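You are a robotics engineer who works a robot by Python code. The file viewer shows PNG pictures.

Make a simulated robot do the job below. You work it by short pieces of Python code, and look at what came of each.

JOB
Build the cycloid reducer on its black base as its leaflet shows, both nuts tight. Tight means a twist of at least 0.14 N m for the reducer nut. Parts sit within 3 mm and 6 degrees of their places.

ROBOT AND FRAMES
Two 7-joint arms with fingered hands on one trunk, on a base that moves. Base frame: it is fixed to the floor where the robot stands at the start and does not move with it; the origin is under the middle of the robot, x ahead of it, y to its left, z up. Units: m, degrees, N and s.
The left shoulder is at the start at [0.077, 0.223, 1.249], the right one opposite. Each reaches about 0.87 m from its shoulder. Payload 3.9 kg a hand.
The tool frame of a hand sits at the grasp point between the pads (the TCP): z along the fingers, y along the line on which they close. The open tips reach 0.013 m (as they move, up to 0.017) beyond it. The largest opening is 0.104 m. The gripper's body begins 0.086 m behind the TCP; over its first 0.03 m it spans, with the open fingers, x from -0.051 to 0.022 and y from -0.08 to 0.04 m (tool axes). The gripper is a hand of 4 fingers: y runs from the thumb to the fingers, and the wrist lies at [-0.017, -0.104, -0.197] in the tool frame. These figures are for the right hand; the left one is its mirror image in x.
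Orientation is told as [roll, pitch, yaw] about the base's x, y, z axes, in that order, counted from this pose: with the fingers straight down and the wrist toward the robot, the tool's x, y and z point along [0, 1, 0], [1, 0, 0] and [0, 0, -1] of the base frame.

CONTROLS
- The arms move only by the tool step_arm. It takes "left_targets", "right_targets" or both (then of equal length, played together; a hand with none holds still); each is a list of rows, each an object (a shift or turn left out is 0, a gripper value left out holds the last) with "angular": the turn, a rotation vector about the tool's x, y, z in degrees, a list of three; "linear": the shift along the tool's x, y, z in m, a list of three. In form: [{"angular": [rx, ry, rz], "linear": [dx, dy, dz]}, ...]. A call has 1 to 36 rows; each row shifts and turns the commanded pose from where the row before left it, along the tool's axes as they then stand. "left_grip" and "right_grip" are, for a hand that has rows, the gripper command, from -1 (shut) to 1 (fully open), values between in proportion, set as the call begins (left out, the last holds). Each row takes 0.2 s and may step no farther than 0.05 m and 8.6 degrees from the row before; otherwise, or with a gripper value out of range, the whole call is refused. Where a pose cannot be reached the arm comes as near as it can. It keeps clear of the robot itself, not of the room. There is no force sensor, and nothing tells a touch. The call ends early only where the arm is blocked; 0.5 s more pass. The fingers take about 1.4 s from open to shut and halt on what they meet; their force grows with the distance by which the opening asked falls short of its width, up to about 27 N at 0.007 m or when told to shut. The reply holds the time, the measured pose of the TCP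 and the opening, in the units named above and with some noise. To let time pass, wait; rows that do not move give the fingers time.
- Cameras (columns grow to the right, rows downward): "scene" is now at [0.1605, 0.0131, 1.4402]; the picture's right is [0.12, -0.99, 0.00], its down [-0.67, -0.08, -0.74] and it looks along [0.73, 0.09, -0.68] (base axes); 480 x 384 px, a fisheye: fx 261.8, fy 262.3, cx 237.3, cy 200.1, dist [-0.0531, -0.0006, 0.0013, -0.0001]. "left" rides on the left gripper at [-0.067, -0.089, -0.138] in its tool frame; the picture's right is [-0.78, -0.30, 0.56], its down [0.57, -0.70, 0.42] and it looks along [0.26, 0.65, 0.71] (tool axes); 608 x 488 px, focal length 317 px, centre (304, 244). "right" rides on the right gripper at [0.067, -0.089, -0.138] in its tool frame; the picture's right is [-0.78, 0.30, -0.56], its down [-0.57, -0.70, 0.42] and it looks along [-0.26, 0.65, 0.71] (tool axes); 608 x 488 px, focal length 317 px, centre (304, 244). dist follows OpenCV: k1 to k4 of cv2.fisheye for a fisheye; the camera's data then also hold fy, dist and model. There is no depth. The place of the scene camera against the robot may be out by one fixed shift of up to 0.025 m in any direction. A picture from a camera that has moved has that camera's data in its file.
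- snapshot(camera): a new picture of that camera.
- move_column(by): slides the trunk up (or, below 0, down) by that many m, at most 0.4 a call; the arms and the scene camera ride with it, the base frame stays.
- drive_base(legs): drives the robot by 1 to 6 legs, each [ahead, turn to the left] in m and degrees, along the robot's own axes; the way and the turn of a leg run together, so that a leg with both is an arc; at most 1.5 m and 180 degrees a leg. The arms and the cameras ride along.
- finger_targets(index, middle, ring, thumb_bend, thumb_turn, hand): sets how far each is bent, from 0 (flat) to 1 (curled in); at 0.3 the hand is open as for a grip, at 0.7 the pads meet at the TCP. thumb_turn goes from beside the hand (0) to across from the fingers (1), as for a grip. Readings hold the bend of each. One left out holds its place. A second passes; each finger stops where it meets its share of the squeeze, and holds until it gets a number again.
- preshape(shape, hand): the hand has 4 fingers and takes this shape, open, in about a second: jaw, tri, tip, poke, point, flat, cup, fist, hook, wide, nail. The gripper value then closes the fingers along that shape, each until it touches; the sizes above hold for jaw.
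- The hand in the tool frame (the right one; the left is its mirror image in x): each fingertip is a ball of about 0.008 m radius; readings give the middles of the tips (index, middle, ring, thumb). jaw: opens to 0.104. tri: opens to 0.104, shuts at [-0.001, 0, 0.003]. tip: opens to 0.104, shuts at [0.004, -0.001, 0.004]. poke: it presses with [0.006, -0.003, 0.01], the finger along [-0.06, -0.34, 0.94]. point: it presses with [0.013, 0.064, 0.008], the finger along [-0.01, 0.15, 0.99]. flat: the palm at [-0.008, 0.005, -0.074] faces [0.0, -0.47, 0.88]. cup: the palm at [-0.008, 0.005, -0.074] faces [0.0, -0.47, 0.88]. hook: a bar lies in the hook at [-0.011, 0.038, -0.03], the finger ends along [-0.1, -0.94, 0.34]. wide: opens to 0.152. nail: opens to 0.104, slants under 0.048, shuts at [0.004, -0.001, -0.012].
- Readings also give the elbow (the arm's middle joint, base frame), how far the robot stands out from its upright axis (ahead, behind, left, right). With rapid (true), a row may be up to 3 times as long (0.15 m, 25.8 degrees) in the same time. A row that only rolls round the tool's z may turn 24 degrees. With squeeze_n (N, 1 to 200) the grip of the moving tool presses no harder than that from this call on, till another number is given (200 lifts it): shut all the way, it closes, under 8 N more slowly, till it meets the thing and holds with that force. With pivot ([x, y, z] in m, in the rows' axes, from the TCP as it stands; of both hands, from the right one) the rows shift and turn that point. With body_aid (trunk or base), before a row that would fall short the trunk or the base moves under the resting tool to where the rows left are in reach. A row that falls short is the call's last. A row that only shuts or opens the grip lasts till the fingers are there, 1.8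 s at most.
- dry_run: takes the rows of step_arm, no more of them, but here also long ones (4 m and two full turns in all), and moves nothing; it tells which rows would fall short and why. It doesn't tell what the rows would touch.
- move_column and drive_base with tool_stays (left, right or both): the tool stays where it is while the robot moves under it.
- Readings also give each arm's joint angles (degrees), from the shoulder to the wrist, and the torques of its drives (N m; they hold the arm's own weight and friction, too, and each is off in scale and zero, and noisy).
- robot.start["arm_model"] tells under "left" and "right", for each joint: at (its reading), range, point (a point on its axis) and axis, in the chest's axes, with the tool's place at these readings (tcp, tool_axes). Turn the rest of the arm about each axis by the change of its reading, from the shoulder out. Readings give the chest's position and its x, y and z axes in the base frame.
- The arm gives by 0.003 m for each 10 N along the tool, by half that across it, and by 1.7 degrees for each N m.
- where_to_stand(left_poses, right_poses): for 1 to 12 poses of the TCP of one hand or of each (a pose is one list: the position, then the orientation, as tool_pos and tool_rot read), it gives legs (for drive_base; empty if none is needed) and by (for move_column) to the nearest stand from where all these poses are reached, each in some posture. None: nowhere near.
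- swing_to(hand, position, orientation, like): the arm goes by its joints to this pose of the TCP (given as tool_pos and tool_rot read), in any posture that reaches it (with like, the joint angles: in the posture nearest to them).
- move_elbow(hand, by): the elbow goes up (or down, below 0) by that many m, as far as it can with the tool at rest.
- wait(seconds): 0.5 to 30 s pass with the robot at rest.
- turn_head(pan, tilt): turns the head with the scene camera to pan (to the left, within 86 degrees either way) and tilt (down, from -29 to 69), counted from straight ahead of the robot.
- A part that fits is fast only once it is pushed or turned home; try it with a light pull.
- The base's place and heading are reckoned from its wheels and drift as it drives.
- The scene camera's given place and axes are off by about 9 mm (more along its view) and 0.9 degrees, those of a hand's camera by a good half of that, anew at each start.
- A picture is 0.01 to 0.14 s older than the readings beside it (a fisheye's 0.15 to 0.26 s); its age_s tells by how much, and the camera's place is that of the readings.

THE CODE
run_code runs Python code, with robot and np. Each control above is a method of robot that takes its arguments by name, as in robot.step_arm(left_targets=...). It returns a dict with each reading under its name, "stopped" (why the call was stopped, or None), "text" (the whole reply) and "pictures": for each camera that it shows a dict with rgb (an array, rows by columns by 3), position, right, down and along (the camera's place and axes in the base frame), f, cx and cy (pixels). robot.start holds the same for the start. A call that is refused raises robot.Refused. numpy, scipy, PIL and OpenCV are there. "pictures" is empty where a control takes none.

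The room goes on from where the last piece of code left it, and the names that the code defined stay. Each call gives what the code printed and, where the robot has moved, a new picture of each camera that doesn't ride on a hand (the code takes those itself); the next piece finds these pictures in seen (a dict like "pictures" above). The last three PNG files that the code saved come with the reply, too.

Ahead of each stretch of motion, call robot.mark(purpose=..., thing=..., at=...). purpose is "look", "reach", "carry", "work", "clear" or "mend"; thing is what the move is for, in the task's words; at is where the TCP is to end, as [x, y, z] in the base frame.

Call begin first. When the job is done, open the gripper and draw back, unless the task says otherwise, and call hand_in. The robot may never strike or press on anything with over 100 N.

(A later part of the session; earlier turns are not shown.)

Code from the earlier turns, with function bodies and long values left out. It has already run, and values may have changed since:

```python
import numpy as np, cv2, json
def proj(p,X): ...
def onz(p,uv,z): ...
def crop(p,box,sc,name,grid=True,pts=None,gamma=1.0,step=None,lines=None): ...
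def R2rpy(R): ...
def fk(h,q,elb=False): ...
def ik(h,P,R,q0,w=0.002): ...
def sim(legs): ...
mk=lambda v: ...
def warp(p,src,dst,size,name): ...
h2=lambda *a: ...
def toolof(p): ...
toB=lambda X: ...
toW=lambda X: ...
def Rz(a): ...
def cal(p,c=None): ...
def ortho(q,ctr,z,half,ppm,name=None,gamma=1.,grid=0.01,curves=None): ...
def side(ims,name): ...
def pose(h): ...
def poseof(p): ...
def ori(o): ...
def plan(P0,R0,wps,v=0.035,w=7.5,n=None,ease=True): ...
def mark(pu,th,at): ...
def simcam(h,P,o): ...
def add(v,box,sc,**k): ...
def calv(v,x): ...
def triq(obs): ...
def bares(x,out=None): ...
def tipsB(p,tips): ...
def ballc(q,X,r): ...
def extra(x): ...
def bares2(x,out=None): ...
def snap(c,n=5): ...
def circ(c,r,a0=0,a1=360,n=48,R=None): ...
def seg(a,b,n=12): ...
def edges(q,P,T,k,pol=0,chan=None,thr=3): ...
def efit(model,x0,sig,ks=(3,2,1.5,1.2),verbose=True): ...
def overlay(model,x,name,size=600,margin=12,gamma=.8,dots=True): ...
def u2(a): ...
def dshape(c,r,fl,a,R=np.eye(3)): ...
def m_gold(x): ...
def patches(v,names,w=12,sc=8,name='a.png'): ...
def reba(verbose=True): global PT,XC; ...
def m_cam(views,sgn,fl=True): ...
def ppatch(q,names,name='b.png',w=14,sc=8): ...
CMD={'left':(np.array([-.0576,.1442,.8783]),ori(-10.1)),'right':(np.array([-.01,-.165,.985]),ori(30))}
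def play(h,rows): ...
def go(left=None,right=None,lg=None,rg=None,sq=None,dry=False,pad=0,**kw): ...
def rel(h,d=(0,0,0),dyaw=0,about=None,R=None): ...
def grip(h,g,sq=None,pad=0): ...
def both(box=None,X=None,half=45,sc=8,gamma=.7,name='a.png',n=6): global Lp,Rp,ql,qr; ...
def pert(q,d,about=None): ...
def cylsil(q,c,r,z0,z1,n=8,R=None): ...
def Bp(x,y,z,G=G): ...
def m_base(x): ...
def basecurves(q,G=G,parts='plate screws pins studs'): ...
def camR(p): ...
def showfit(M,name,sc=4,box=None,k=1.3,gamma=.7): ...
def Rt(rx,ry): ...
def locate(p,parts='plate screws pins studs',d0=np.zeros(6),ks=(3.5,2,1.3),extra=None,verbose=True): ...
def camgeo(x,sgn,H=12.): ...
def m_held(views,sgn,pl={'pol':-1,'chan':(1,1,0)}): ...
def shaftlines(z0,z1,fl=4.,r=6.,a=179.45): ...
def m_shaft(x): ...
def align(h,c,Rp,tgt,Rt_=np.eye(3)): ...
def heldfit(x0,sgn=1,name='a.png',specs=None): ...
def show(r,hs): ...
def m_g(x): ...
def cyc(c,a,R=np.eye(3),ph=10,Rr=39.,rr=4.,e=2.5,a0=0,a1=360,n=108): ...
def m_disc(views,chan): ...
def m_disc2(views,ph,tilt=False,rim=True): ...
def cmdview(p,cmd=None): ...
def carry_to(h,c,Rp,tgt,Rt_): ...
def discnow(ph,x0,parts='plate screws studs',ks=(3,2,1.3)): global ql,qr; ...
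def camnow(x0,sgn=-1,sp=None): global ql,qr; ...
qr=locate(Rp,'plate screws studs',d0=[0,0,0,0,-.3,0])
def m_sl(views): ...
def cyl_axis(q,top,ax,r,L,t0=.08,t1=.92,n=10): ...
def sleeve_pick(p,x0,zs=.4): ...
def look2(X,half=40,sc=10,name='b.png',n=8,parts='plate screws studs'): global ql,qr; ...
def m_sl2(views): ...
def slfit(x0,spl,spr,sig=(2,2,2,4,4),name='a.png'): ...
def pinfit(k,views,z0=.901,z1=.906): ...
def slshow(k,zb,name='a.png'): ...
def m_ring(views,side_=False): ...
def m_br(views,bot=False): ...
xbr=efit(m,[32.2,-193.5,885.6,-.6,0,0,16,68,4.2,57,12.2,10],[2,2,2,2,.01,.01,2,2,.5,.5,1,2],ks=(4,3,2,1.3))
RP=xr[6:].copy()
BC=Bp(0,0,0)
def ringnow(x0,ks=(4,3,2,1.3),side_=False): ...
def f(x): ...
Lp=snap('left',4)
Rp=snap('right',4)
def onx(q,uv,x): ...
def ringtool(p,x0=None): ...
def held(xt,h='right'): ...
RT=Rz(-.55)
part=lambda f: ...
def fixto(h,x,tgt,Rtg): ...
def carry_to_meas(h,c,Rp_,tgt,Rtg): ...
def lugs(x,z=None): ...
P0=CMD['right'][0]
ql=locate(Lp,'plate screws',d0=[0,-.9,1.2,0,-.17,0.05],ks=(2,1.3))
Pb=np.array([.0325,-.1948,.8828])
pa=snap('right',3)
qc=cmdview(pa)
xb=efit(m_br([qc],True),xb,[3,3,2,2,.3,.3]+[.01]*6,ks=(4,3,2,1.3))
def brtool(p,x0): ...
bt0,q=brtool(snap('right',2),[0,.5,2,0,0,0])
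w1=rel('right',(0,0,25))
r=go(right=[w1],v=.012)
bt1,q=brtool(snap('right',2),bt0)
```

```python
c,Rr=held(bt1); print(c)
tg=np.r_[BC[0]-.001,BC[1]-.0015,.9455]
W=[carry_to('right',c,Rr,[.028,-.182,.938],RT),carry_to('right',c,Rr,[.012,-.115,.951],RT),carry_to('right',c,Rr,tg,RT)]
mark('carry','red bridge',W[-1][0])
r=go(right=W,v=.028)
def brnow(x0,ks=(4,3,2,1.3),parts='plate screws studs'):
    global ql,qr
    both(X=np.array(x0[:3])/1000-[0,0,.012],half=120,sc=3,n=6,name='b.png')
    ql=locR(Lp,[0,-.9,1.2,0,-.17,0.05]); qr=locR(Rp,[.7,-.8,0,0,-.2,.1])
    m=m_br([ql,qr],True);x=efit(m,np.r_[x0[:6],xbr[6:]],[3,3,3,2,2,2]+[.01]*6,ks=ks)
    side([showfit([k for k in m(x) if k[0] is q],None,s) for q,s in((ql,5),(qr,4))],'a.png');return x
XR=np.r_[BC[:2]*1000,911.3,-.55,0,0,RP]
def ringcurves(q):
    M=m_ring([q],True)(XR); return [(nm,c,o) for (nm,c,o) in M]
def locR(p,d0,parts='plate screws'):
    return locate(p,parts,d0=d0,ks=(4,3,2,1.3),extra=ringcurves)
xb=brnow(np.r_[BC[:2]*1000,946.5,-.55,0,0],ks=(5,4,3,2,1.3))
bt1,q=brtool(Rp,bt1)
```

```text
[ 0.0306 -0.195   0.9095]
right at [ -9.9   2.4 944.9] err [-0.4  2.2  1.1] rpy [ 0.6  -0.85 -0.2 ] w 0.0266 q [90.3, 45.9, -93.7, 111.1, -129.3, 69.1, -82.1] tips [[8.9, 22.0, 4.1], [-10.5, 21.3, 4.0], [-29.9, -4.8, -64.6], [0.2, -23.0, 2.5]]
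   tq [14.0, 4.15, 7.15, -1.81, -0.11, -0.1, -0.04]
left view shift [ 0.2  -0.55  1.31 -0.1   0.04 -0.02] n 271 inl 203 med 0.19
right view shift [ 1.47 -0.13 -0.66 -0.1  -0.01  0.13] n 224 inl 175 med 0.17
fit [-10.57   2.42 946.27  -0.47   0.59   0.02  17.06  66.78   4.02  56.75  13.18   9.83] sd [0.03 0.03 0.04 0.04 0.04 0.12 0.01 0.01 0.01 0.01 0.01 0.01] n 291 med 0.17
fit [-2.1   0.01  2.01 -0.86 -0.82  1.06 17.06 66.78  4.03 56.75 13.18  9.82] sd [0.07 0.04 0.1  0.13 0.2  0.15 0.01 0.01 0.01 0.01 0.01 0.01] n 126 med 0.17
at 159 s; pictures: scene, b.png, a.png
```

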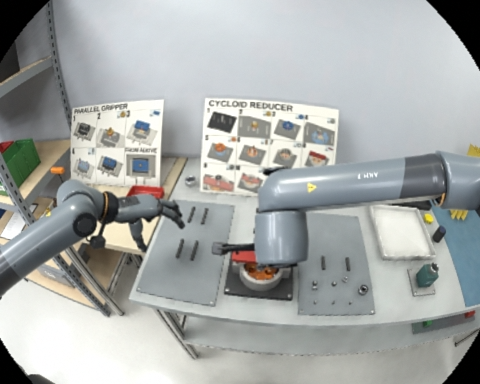

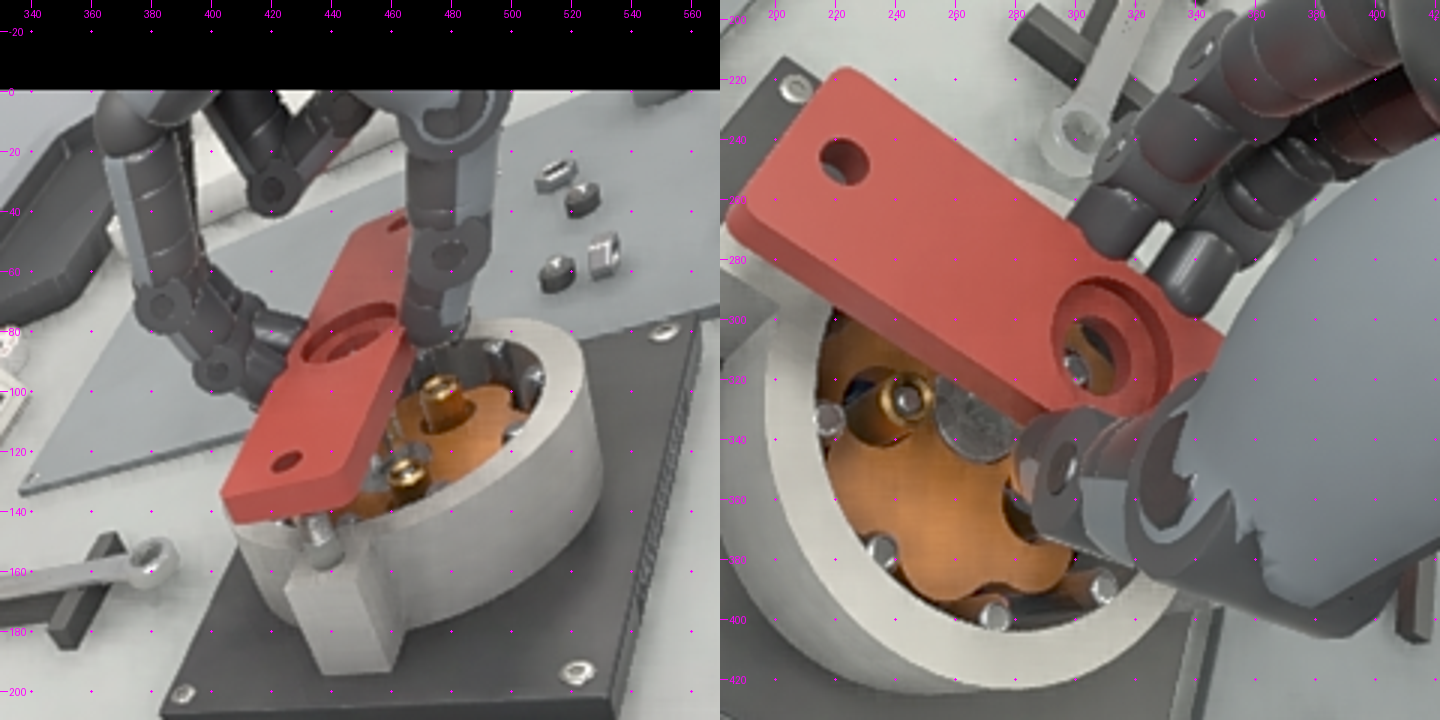

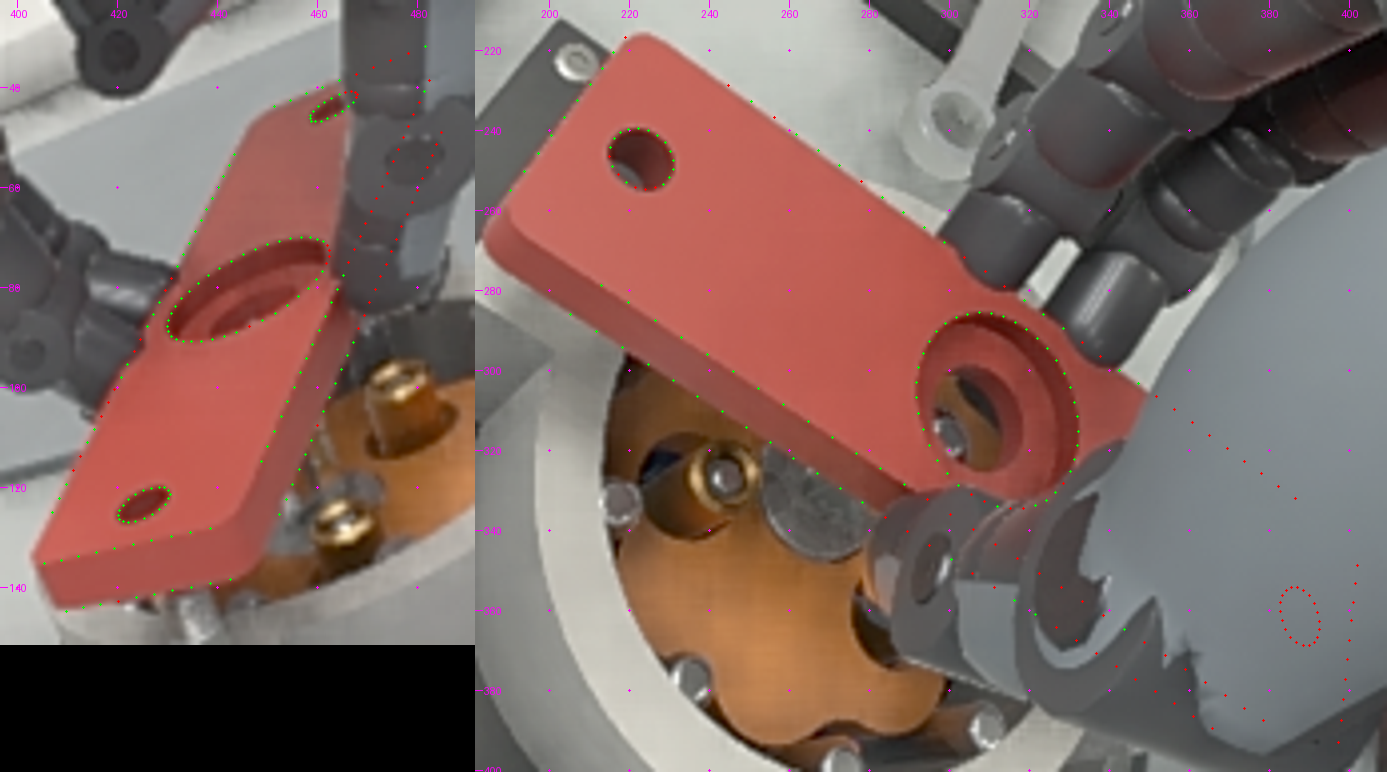

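```python
w1=fixto('right',xb,[BC[0],BC[1],.9412],RT)
mark('carry','red bridge',w1[0])
r=go(right=[w1],v=.004)
xb=brnow(np.r_[BC[:2]*1000,941.8,-.55,0,0],ks=(3,2,1.3))
def brholes(x):
    R=Rt(x[4],x[5])@Rz(x[3])
    for s in(1,-1): print('hole bottom - stud',((x[:3]/1000+R@[0,s*.057,-.0098]-Bp(0,s*57,930))*1000).round(2))
brholes(xb)
```

```text
right at [ -7.6   1.  939.5] err [1.9 1.7 0.7] rpy [ 0.21 -0.89 -0.28] w 0.0266 q [90.1, 45.4, -94.2, 110.7, -129.8, 69.2, -82.0] tips [[8.9, 22.0, 4.1], [-10.5, 21.3, 4.0], [-29.9, -4.8, -64.6], [0.2, -23.0, 2.5]]
   tq [14.08, 3.27, 7.26, -1.62, -0.03, -0.07, 0.03]
left view shift [ 0.11 -0.59  1.35 -0.16  0.08 -0.13] n 263 inl 190 med 0.19
right view shift [-0.02 -0.33  0.47 -0.18 -0.07  0.21] n 223 inl 174 med 0.14
fit [ -9.71   0.83 941.77  -0.51   0.1   -0.05  17.06  66.78   4.03  56.75  13.18   9.83] sd [0.03 0.03 0.04 0.04 0.04 0.12 0.01 0.01 0.01 0.01 0.01 0.01] n 289 med 0.17
hole bottom - stud [ 0.8  -0.66  2.07]
hole bottom - stud [ 0.87 -0.66  1.87]
at 160 s; pictures: scene, b.png, a.png
```

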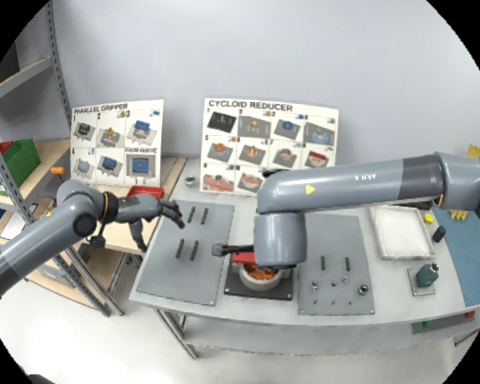

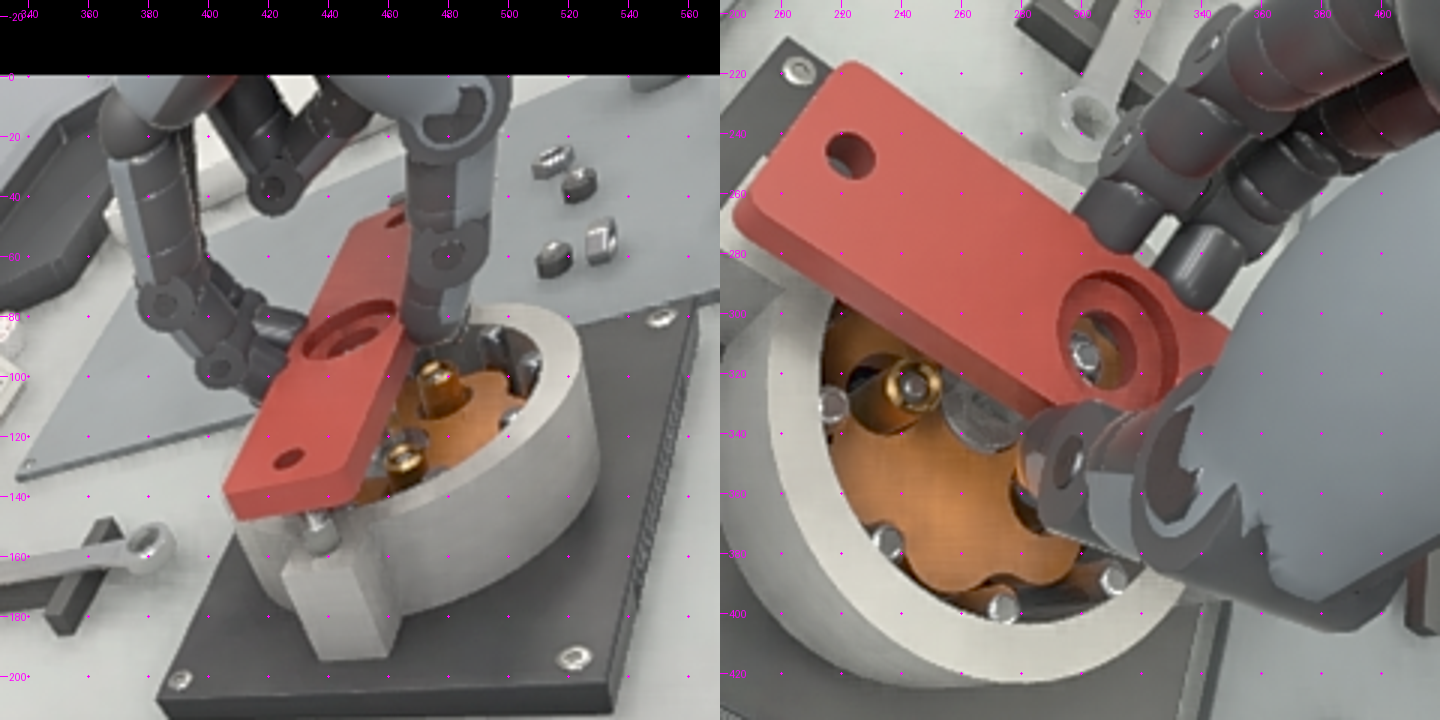

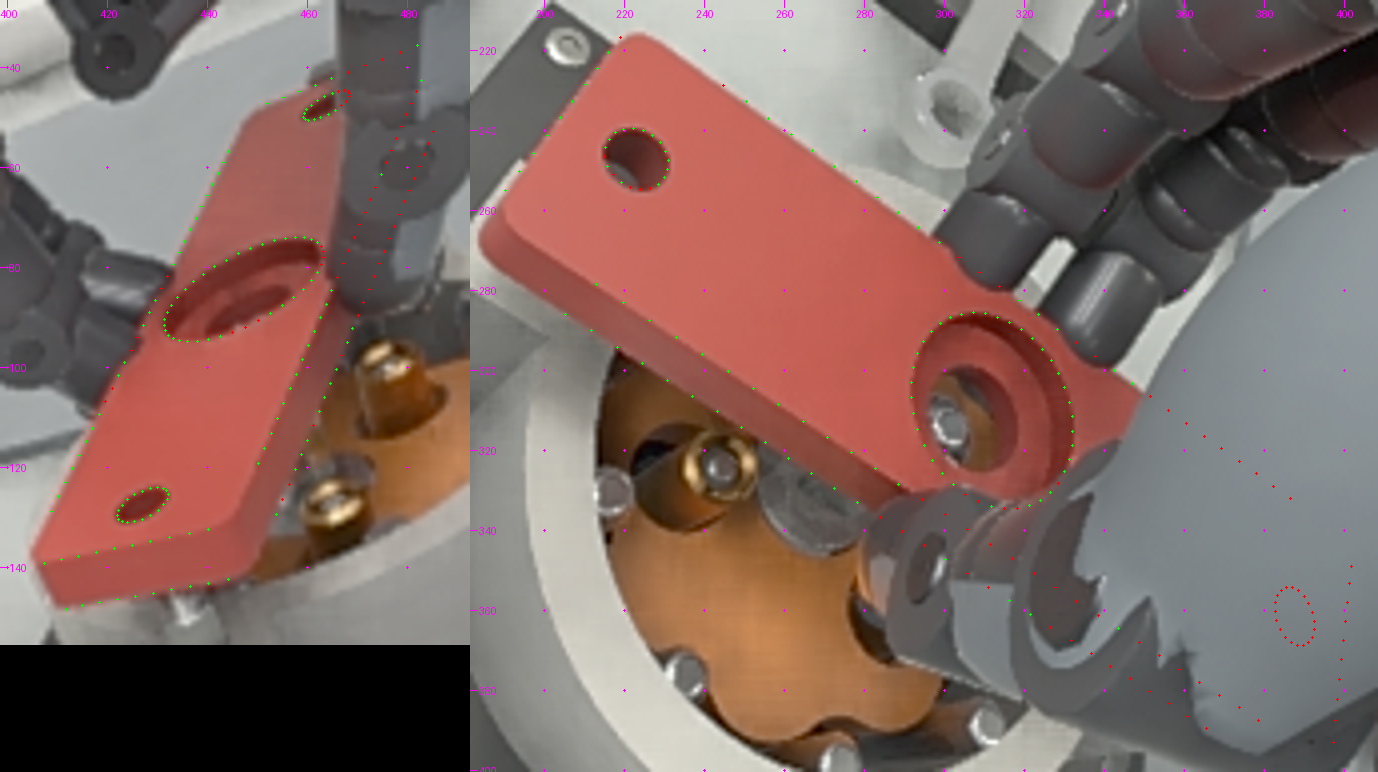

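```python
w0=rel('right',(-.75,.55,-.8)); w1=rel('right',(-.75,.55,-9))
mark('carry','red bridge',w1[0])
r=go(right=[w0,w1],v=.0022,ease=False)
xb=brnow(np.r_[BC[:2]*1000,933,-.55,0,0],ks=(6,4,3,2,1.3)); brholes(xb)
bt1,q=brtool(Rp,bt1)
```

```text
right at [ -9.3   2.9 930.5] err [1.  3.1 0.7] rpy [ 0.14 -0.9  -0.11] w 0.0265 q [89.2, 44.6, -94.7, 110.2, -131.0, 68.8, -81.4] tips [[8.9, 22.0, 4.1], [-10.3, 20.8, 4.4], [-30.3, -4.3, -64.1], [1.1, -22.7, 2.5]]
   tq [14.35, 3.28, 7.51, -1.94, -0.07, 0.02, 0.01]
left view shift [ 0.14 -1.    1.26 -0.13  0.05 -0.08] n 272 inl 195 med 0.2
right view shift [ 0.82 -1.72 -0.29 -0.02 -0.    0.06] n 230 inl 172 med 0.19
fit [-10.58   1.63 931.87  -1.25   0.32  -0.36  17.07  66.78   4.02  56.75  13.18   9.83] sd [0.03 0.03 0.04 0.04 0.04 0.12 0.01 0.01 0.01 0.01 0.01 0.01] n 288 med 0.17
hole bottom - stud [ 0.71  0.16 -7.6 ]
hole bottom - stud [-0.67  0.18 -8.26]
fit [-2.3   0.46  2.07 -1.1   0.33  0.67 17.06 66.78  4.02 56.75 13.18  9.83] sd [0.07 0.03 0.1  0.12 0.2  0.16 0.01 0.01 0.01 0.01 0.01 0.01] n 125 med 0.14
at 161 s; pictures: scene, b.png, a.png
```

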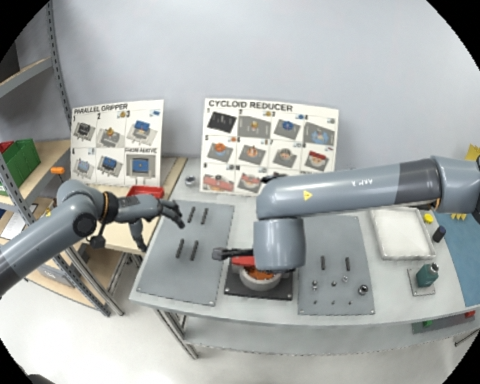

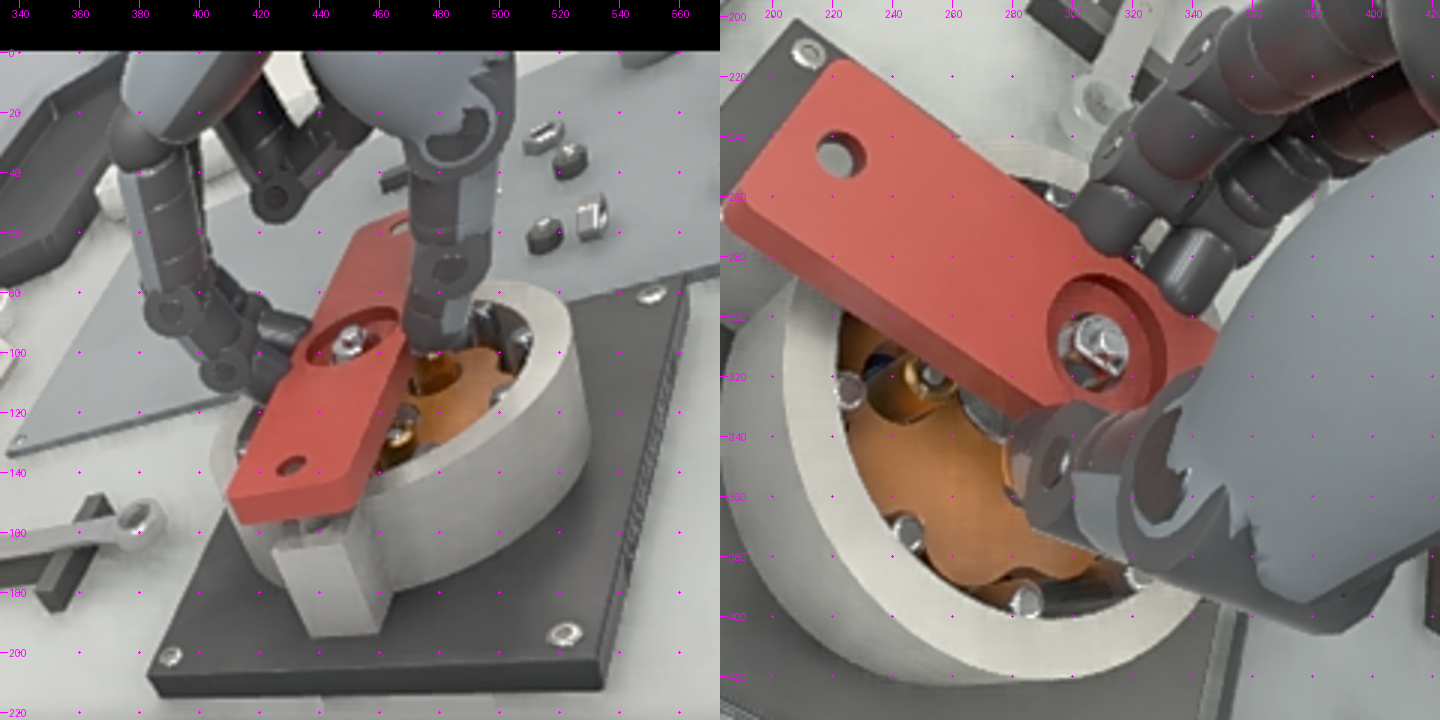

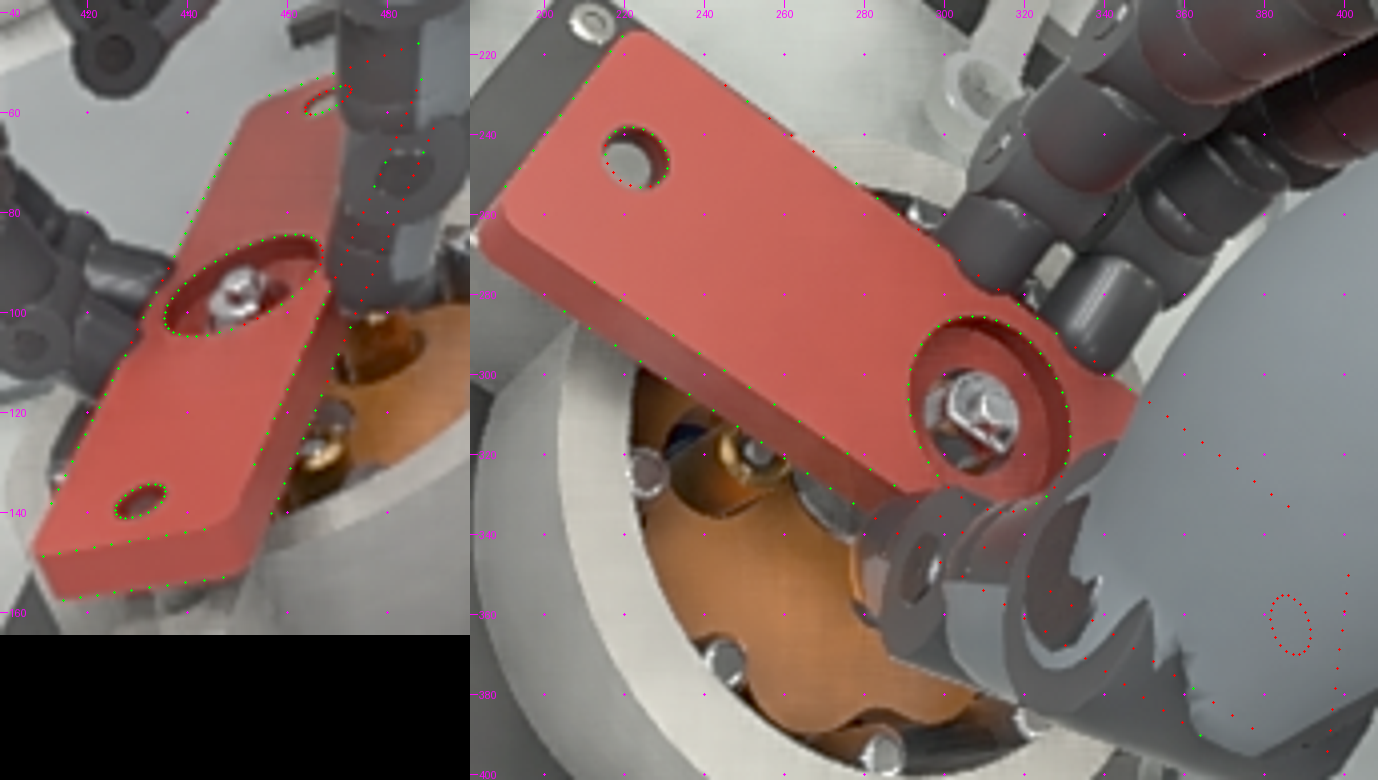

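```python
w1=rel('right',(0,0,-9.3),R=Rt(-.3,.2)@Rz(.6),about=np.r_[BC[:2],.93])
mark('carry','red bridge',w1[0])
r=go(right=[w1],v=.004)
mark('clear','red bridge',w1[0]+[0,0,.03])
r=grip('right',-.12,pad=3)
xb=brnow(np.r_[BC[:2]*1000,921.3,-.55,0,0],ks=(4,3,2,1.3)); brholes(xb)
```

```text
right at [ -8.6   1.9 921.4] err [1.7 2.1 0.9] rpy [-0.31 -0.84  0.6 ] w 0.0265 q [88.7, 43.8, -95.3, 109.6, -132.0, 68.5, -81.4] tips [[8.9, 22.0, 4.1], [-10.3, 20.8, 4.4], [-30.3, -4.3, -64.1], [1.1, -22.7, 2.5]]
   tq [14.07, 3.59, 7.0, -1.04, 0.08, 0.0, 0.05]
right at [ -8.3   2.  921.2] err [2.  2.1 0.7] rpy [-0.33 -0.84  0.53] w 0.0461 q [88.7, 43.7, -95.3, 109.5, -132.0, 68.5, -81.4] tips [[9.4, 29.8, 3.9], [-11.4, 30.5, 3.9], [-30.0, -6.4, -54.0], [-0.4, -32.0, 2.9]]
   tq [13.69, 3.92, 7.28, -1.14, 0.1, -0.05, -0.06]
left view shift [ 0.15 -0.8   1.36 -0.07  0.06 -0.05] n 238 inl 179 med 0.17
right view shift [-0.38 -0.33  0.2  -0.   -0.13  0.09] n 210 inl 168 med 0.2
fit [-10.83   1.87 921.44  -0.58  -0.17  -0.27  17.06  66.78   4.02  56.75  13.18   9.82] sd [0.03 0.04 0.05 0.05 0.05 0.11 0.01 0.01 0.01 0.01 0.01 0.01] n 305 med 0.18
hole bottom - stud [ -0.21   0.32 -18.53]
hole bottom - stud [ -0.28   0.32 -18.19]
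at 164 s; pictures: scene, b.png, a.png
```

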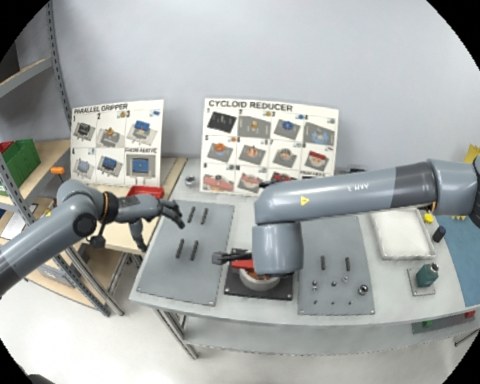

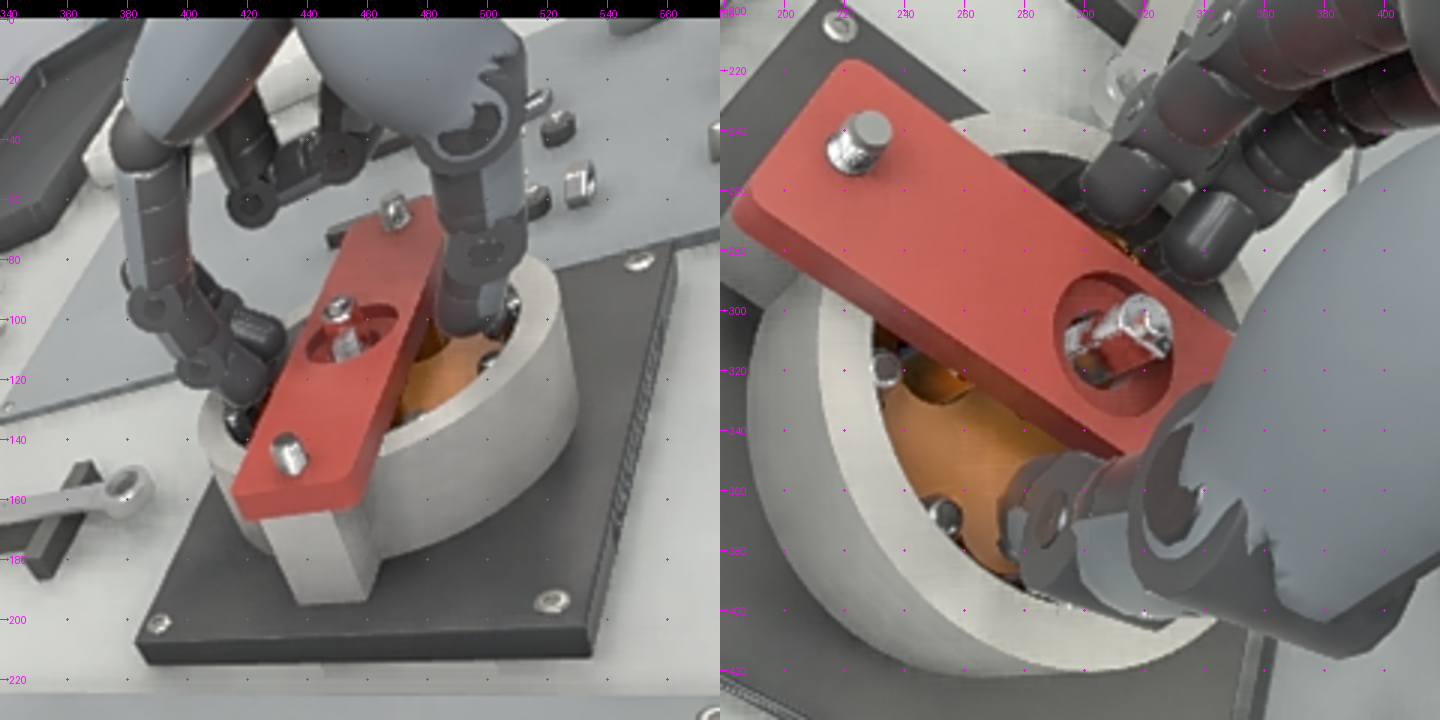

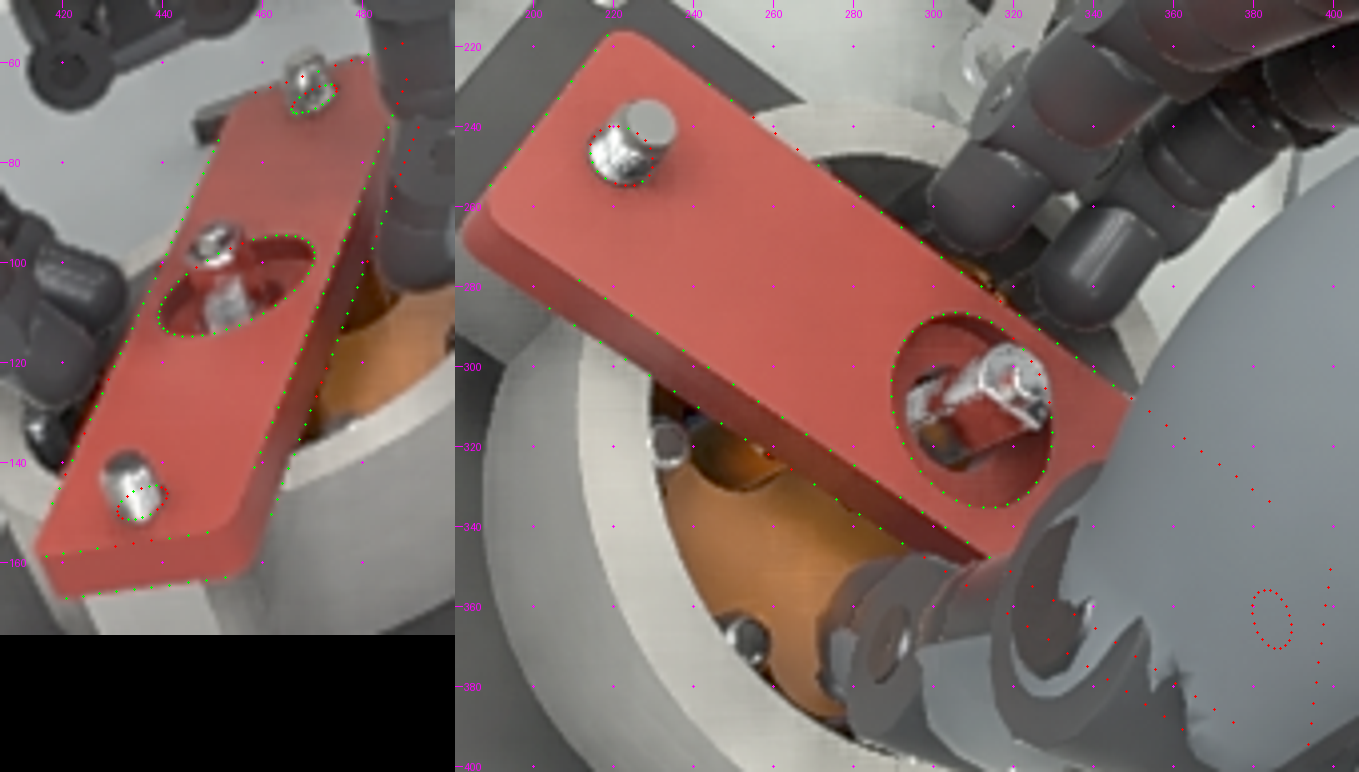

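```python
P0=CMD['right'][0]; Pbe=np.array([-.047,-.2676,.876])
mark('reach','bearing',Pbe+[0,0,.03])
r=go(right=[(P0+[0,0,.024],0),(P0+[-.003,-.04,.036],0),([-.035,-.19,.945],0),(Pbe+[0,-.0015,.03],0)],v=.045)
pa=snap('right',6); qc=cmdview(pa); u=proj(qc,Pbe).round().astype(int)
crop(qc,(u[0]-45,u[1]-45,u[0]+45,u[1]+45),11,'a.png',gamma=.7)
crop(qc,(0,100,420,488),3,'b.png',gamma=.8)
Lq=snap('left',6); crop(Lq,(400,0,608,180),5,'c.png',gamma=.7)
```

```text
right at [ -47.8 -267.9  907.7] err [-0.8  1.2  1.7] rpy [0.07 0.18 0.02] w 0.0461 q [83.3, 95.9, -108.5, 126.9, -137.5, 39.1, -103.8] tips [[9.4, 29.8, 3.9], [-11.4, 30.5, 3.9], [-30.0, -6.4, -54.0], [-0.4, -32.0, 2.9]]
   tq [9.6, 2.39, 5.69, -1.07, 0.27, -0.2, 0.0]
at 166 s; pictures: scene, a.png, b.png, c.png
```

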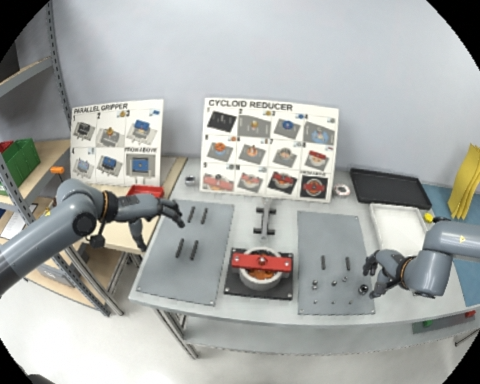

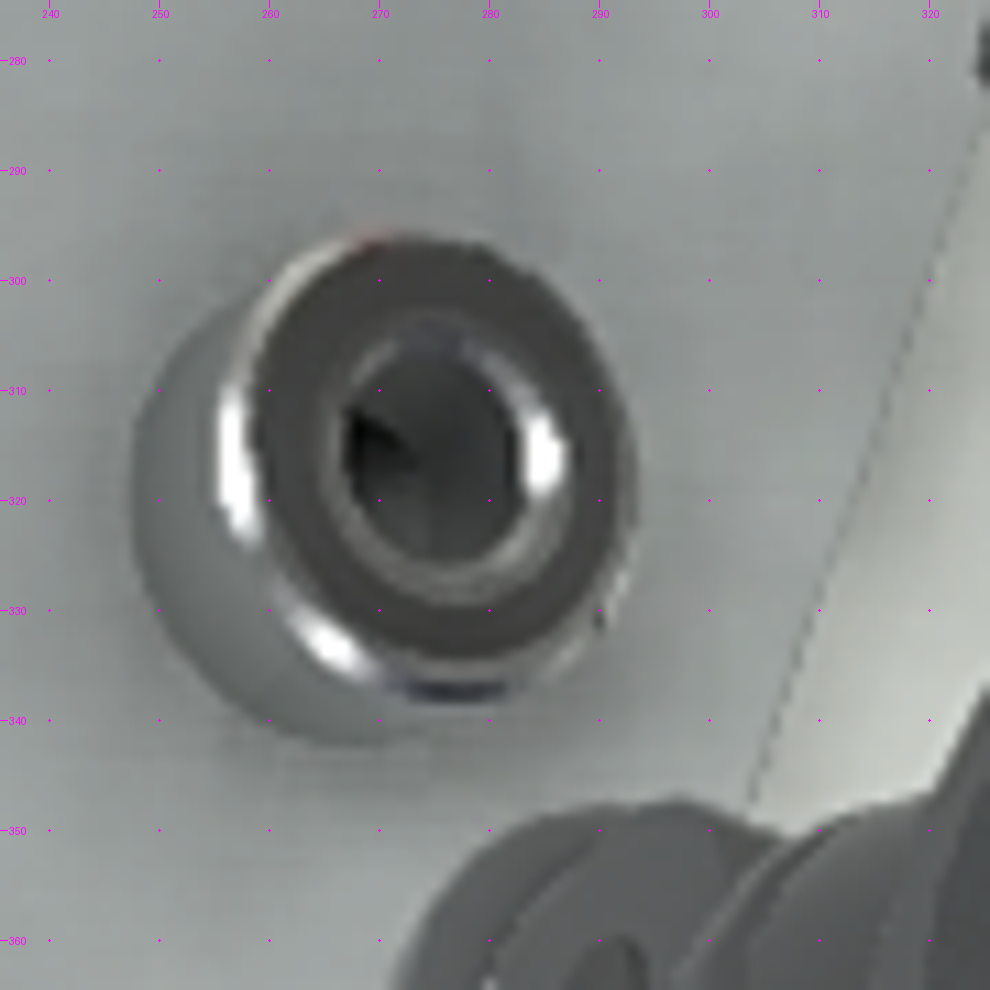

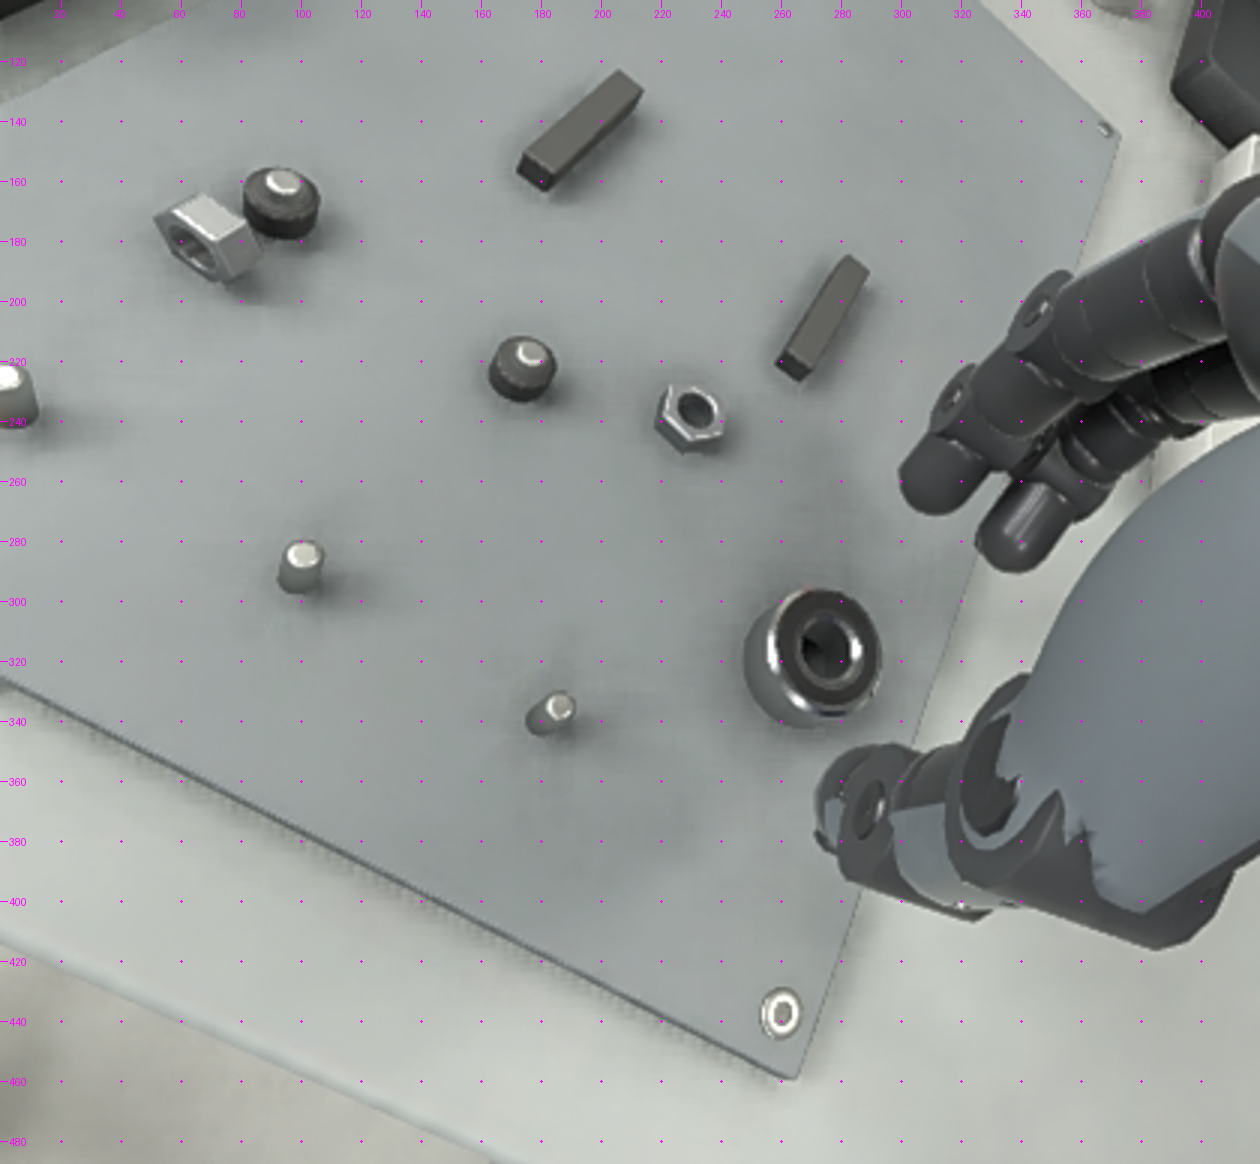

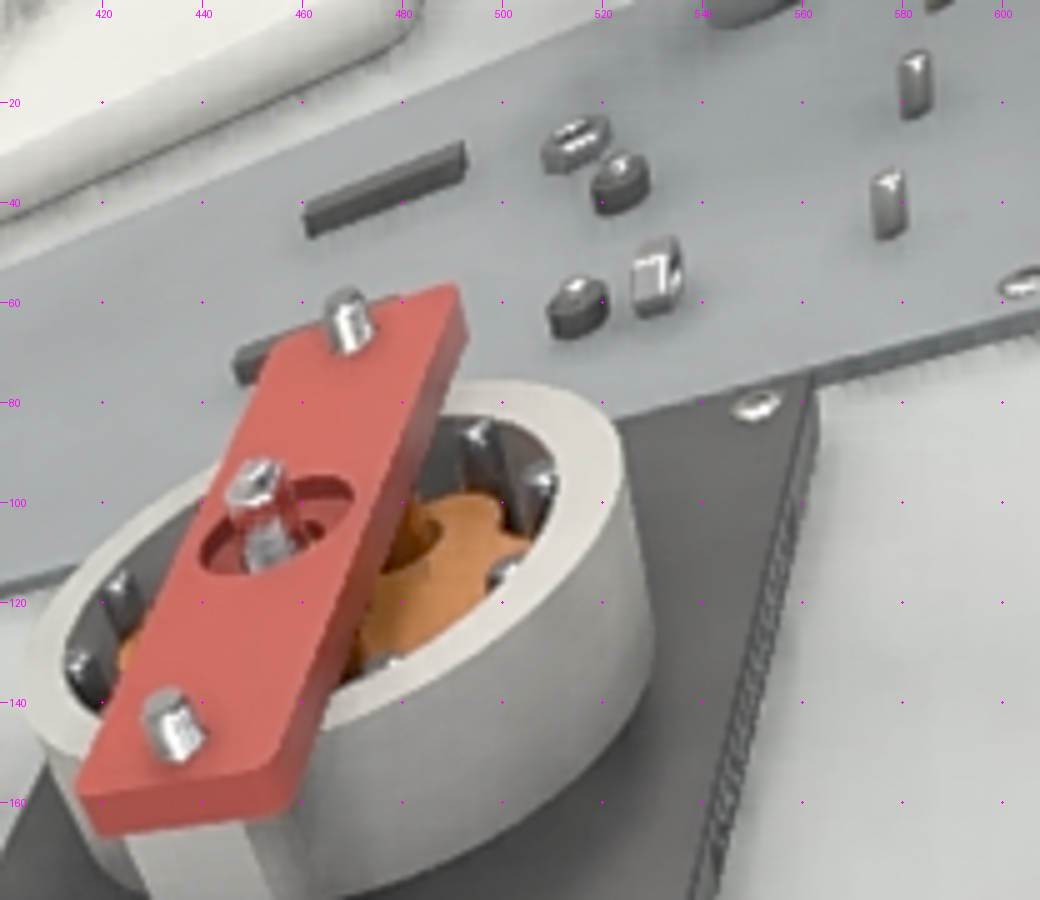

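```python
def m_be(views,bot=True):
    def m(x):
        c=x[:3]/1000;R=Rt(x[3],x[4]);Ro,H,r1,r2,r3=x[5:10]/1000;out=[]
        for q in views:
            az=np.degrees(np.arctan2(*(R.T@(q['position']-c))[[1,0]]))
            out+=[(q,circ(c,r1,n=40,R=R),{'pol':-1}),(q,circ(c,r2,n=30,R=R),{'pol':1}),(q,circ(c,r3,az-80,az+80,14,R),{'pol':-1})]
            out.append((q,circ(c-R[:,2]*.0007,Ro,az+100,az+260,16,R),{}))
            if bot: out.append((q,circ(c-R[:,2]*H,Ro,az-80,az+80,20,R),{}))
        return out
    return m
c0=onz(qc,(275.3,316),.879)*1000; print(c0)
xbe=efit(m_be([qc]),np.r_[c0,0,0,13,13,11.4,7.8,6.2],[3,3,3,.1,.1,.02,3,1,1,1],ks=(3,2,1.3))
showfit(m_be([qc])(xbe),'a.png',12)
for uv in [(94,160),(176.5,218)]: print(onz(qc,uv,.8787)*1000, onz(qc,uv,.877)*1000)
print(onz(qc,(230.3,236.3),.875)*1000)
```

```text
[ -48.7301 -262.0216  879.    ]
fit [ -46.86 -263.51  876.2     0.01    0.02   13.     12.71   12.2     8.1     6.2 ] sd [0.45 0.32 0.82 0.1  0.1  0.02 0.26 0.07 0.06 0.08] n 109 med 0.19
[ -30.2478 -135.0191  878.7   ] [ -29.1462 -134.3257  877.    ]
[ -31.0915 -184.5303  878.7   ] [ -29.9988 -184.3602  877.    ]
[ -17.5861 -215.1946  875.    ]
at 166 s; pictures: a.png
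```

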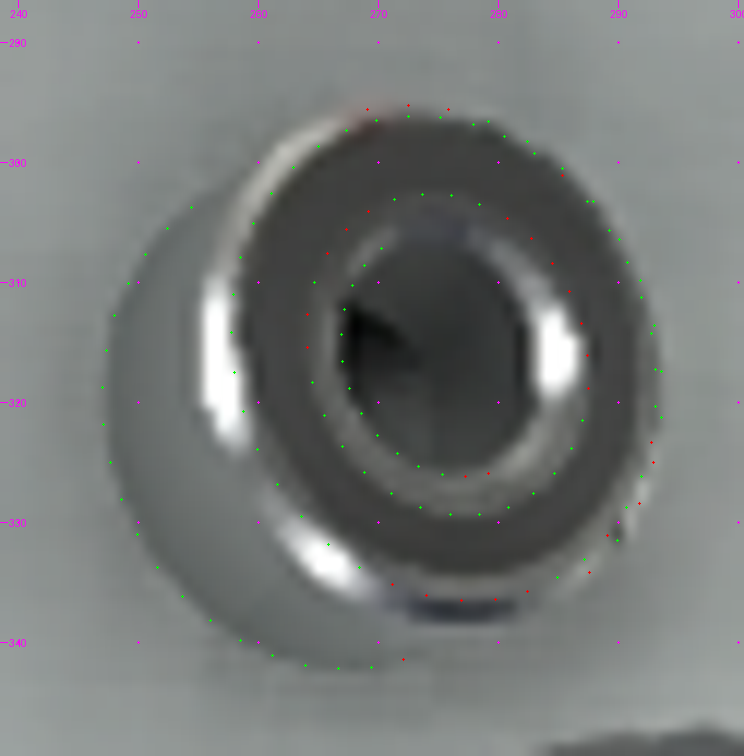

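```python
Pbe=np.array([-.0478,-.2622,.8785])
mark('reach','bearing',Pbe)
r=go(right=[(Pbe+[0,0,.012],[0,-2,0]),(Pbe,[0,-2,0])],rg=-.2,v=.012)
pa=snap('right',6); qc=cmdview(pa)
xbe2=efit(m_be([qc]),np.r_[-48.1,-262.5,878,0,0,13,12,12.1,8.1,6.2],[3,3,3,.1,.1,.02,3,1,1,1],ks=(4,3,2,1.3))
u=proj(qc,Pbe).round().astype(int)
side([showfit(m_be([qc])(xbe2),None,8),crop(qc,(u[0]-70,u[1]-70,u[0]+70,u[1]+70),6,None,gamma=.7)],'a.png')
```

```text
right at [ -47.1 -260.8  880. ] err [0.7 1.4 1.5] rpy [-0.09 -1.91  0.06] w 0.0409 q [78.3, 91.4, -106.9, 127.1, -148.7, 41.2, -93.5] tips [[8.9, 29.4, 4.1], [-11.4, 28.1, 4.4], [-30.0, -6.4, -54.0], [-0.6, -30.0, 3.1]]
   tq [9.69, 3.32, 5.47, -0.96, 0.14, -0.02, -0.01]
fit [ -46.18 -264.69  873.44    0.04    0.08   13.     12.22   12.01    7.67    5.98] sd [0.48 0.37 0.68 0.1  0.1  0.02 0.2  0.08 0.07 0.07] n 108 med 0.28
at 168 s; pictures: scene, a.png
```

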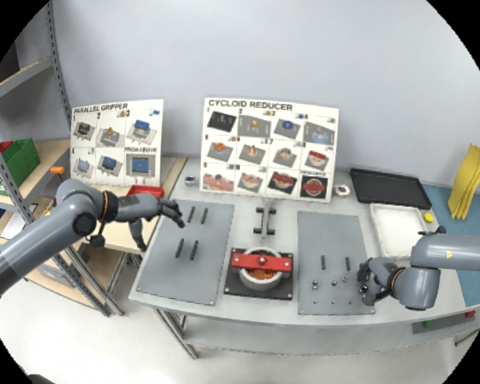

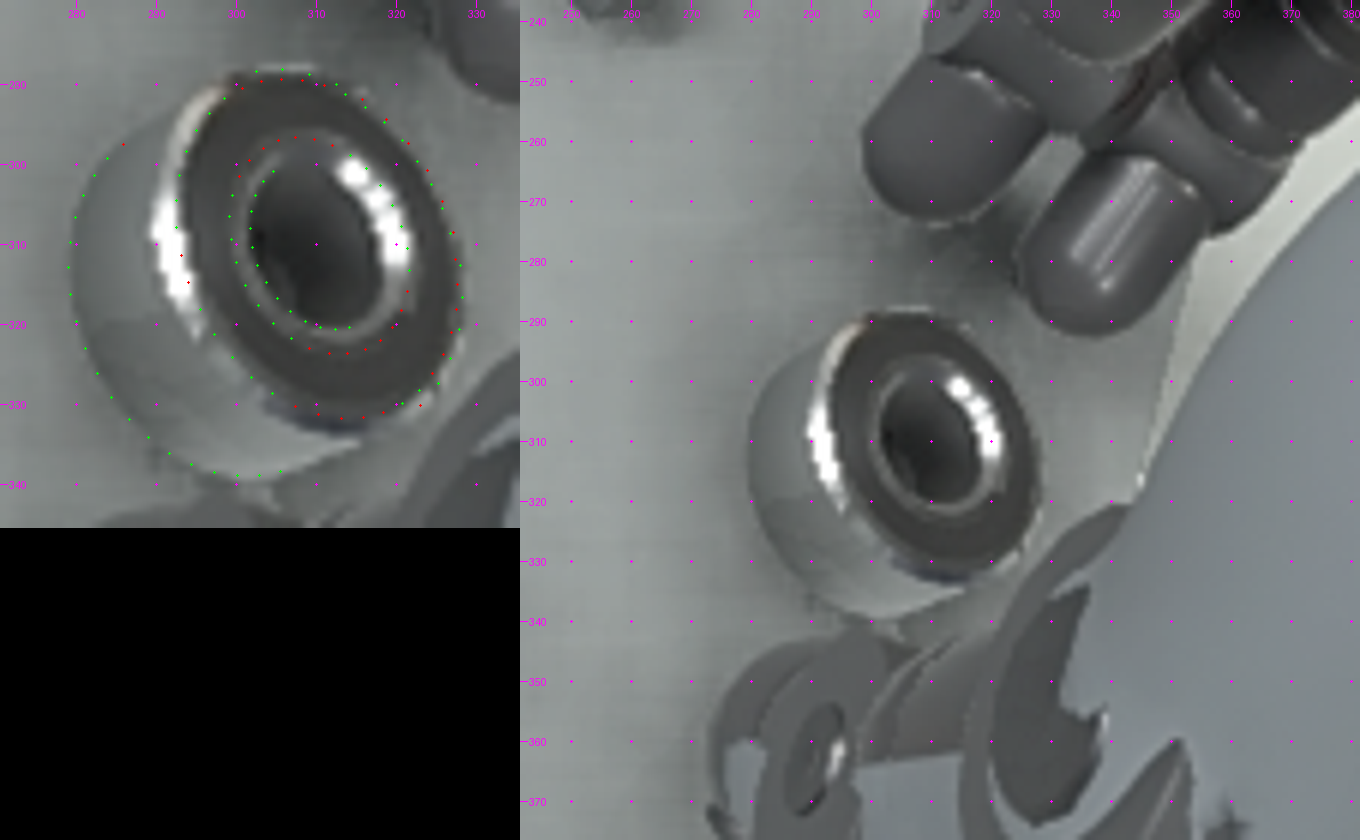

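```python
Lq=snap('left',8); ql=locR(Lq,[0.1,-.8,1.3,-.07,.06,-.05])
qr=cal(pa)
def m_be2(x):
    c=x[:3]/1000;Ro,H=x[5:7]/1000
    az=np.degrees(np.arctan2(*(ql['position']-c)[[1,0]]))
    return m_be([qr])(x)+[(ql,circ(c-[0,0,H],Ro,az-70,az+70,30),{'pol':-1})]
for z in(880,878,876):
    c0=onz(qr,(310.3,310.2),z/1000); print(z,c0, proj(ql,c0+[0,.013,-.012]))
side([crop(ql,(500,0,600,50),14,None,gamma=.8)],'a.png')
```

```text
left view shift [ 0.19 -0.84  1.23 -0.06  0.12 -0.14] n 266 inl 210 med 0.16
880 [-0.0492 -0.2605  0.88  ] [552.9268   3.2077]
878 [-0.0478 -0.2615  0.878 ] [551.8082   5.0116]
876 [-0.0465 -0.2626  0.876 ] [550.7041   6.7921]
at 168 s; pictures: a.png
```

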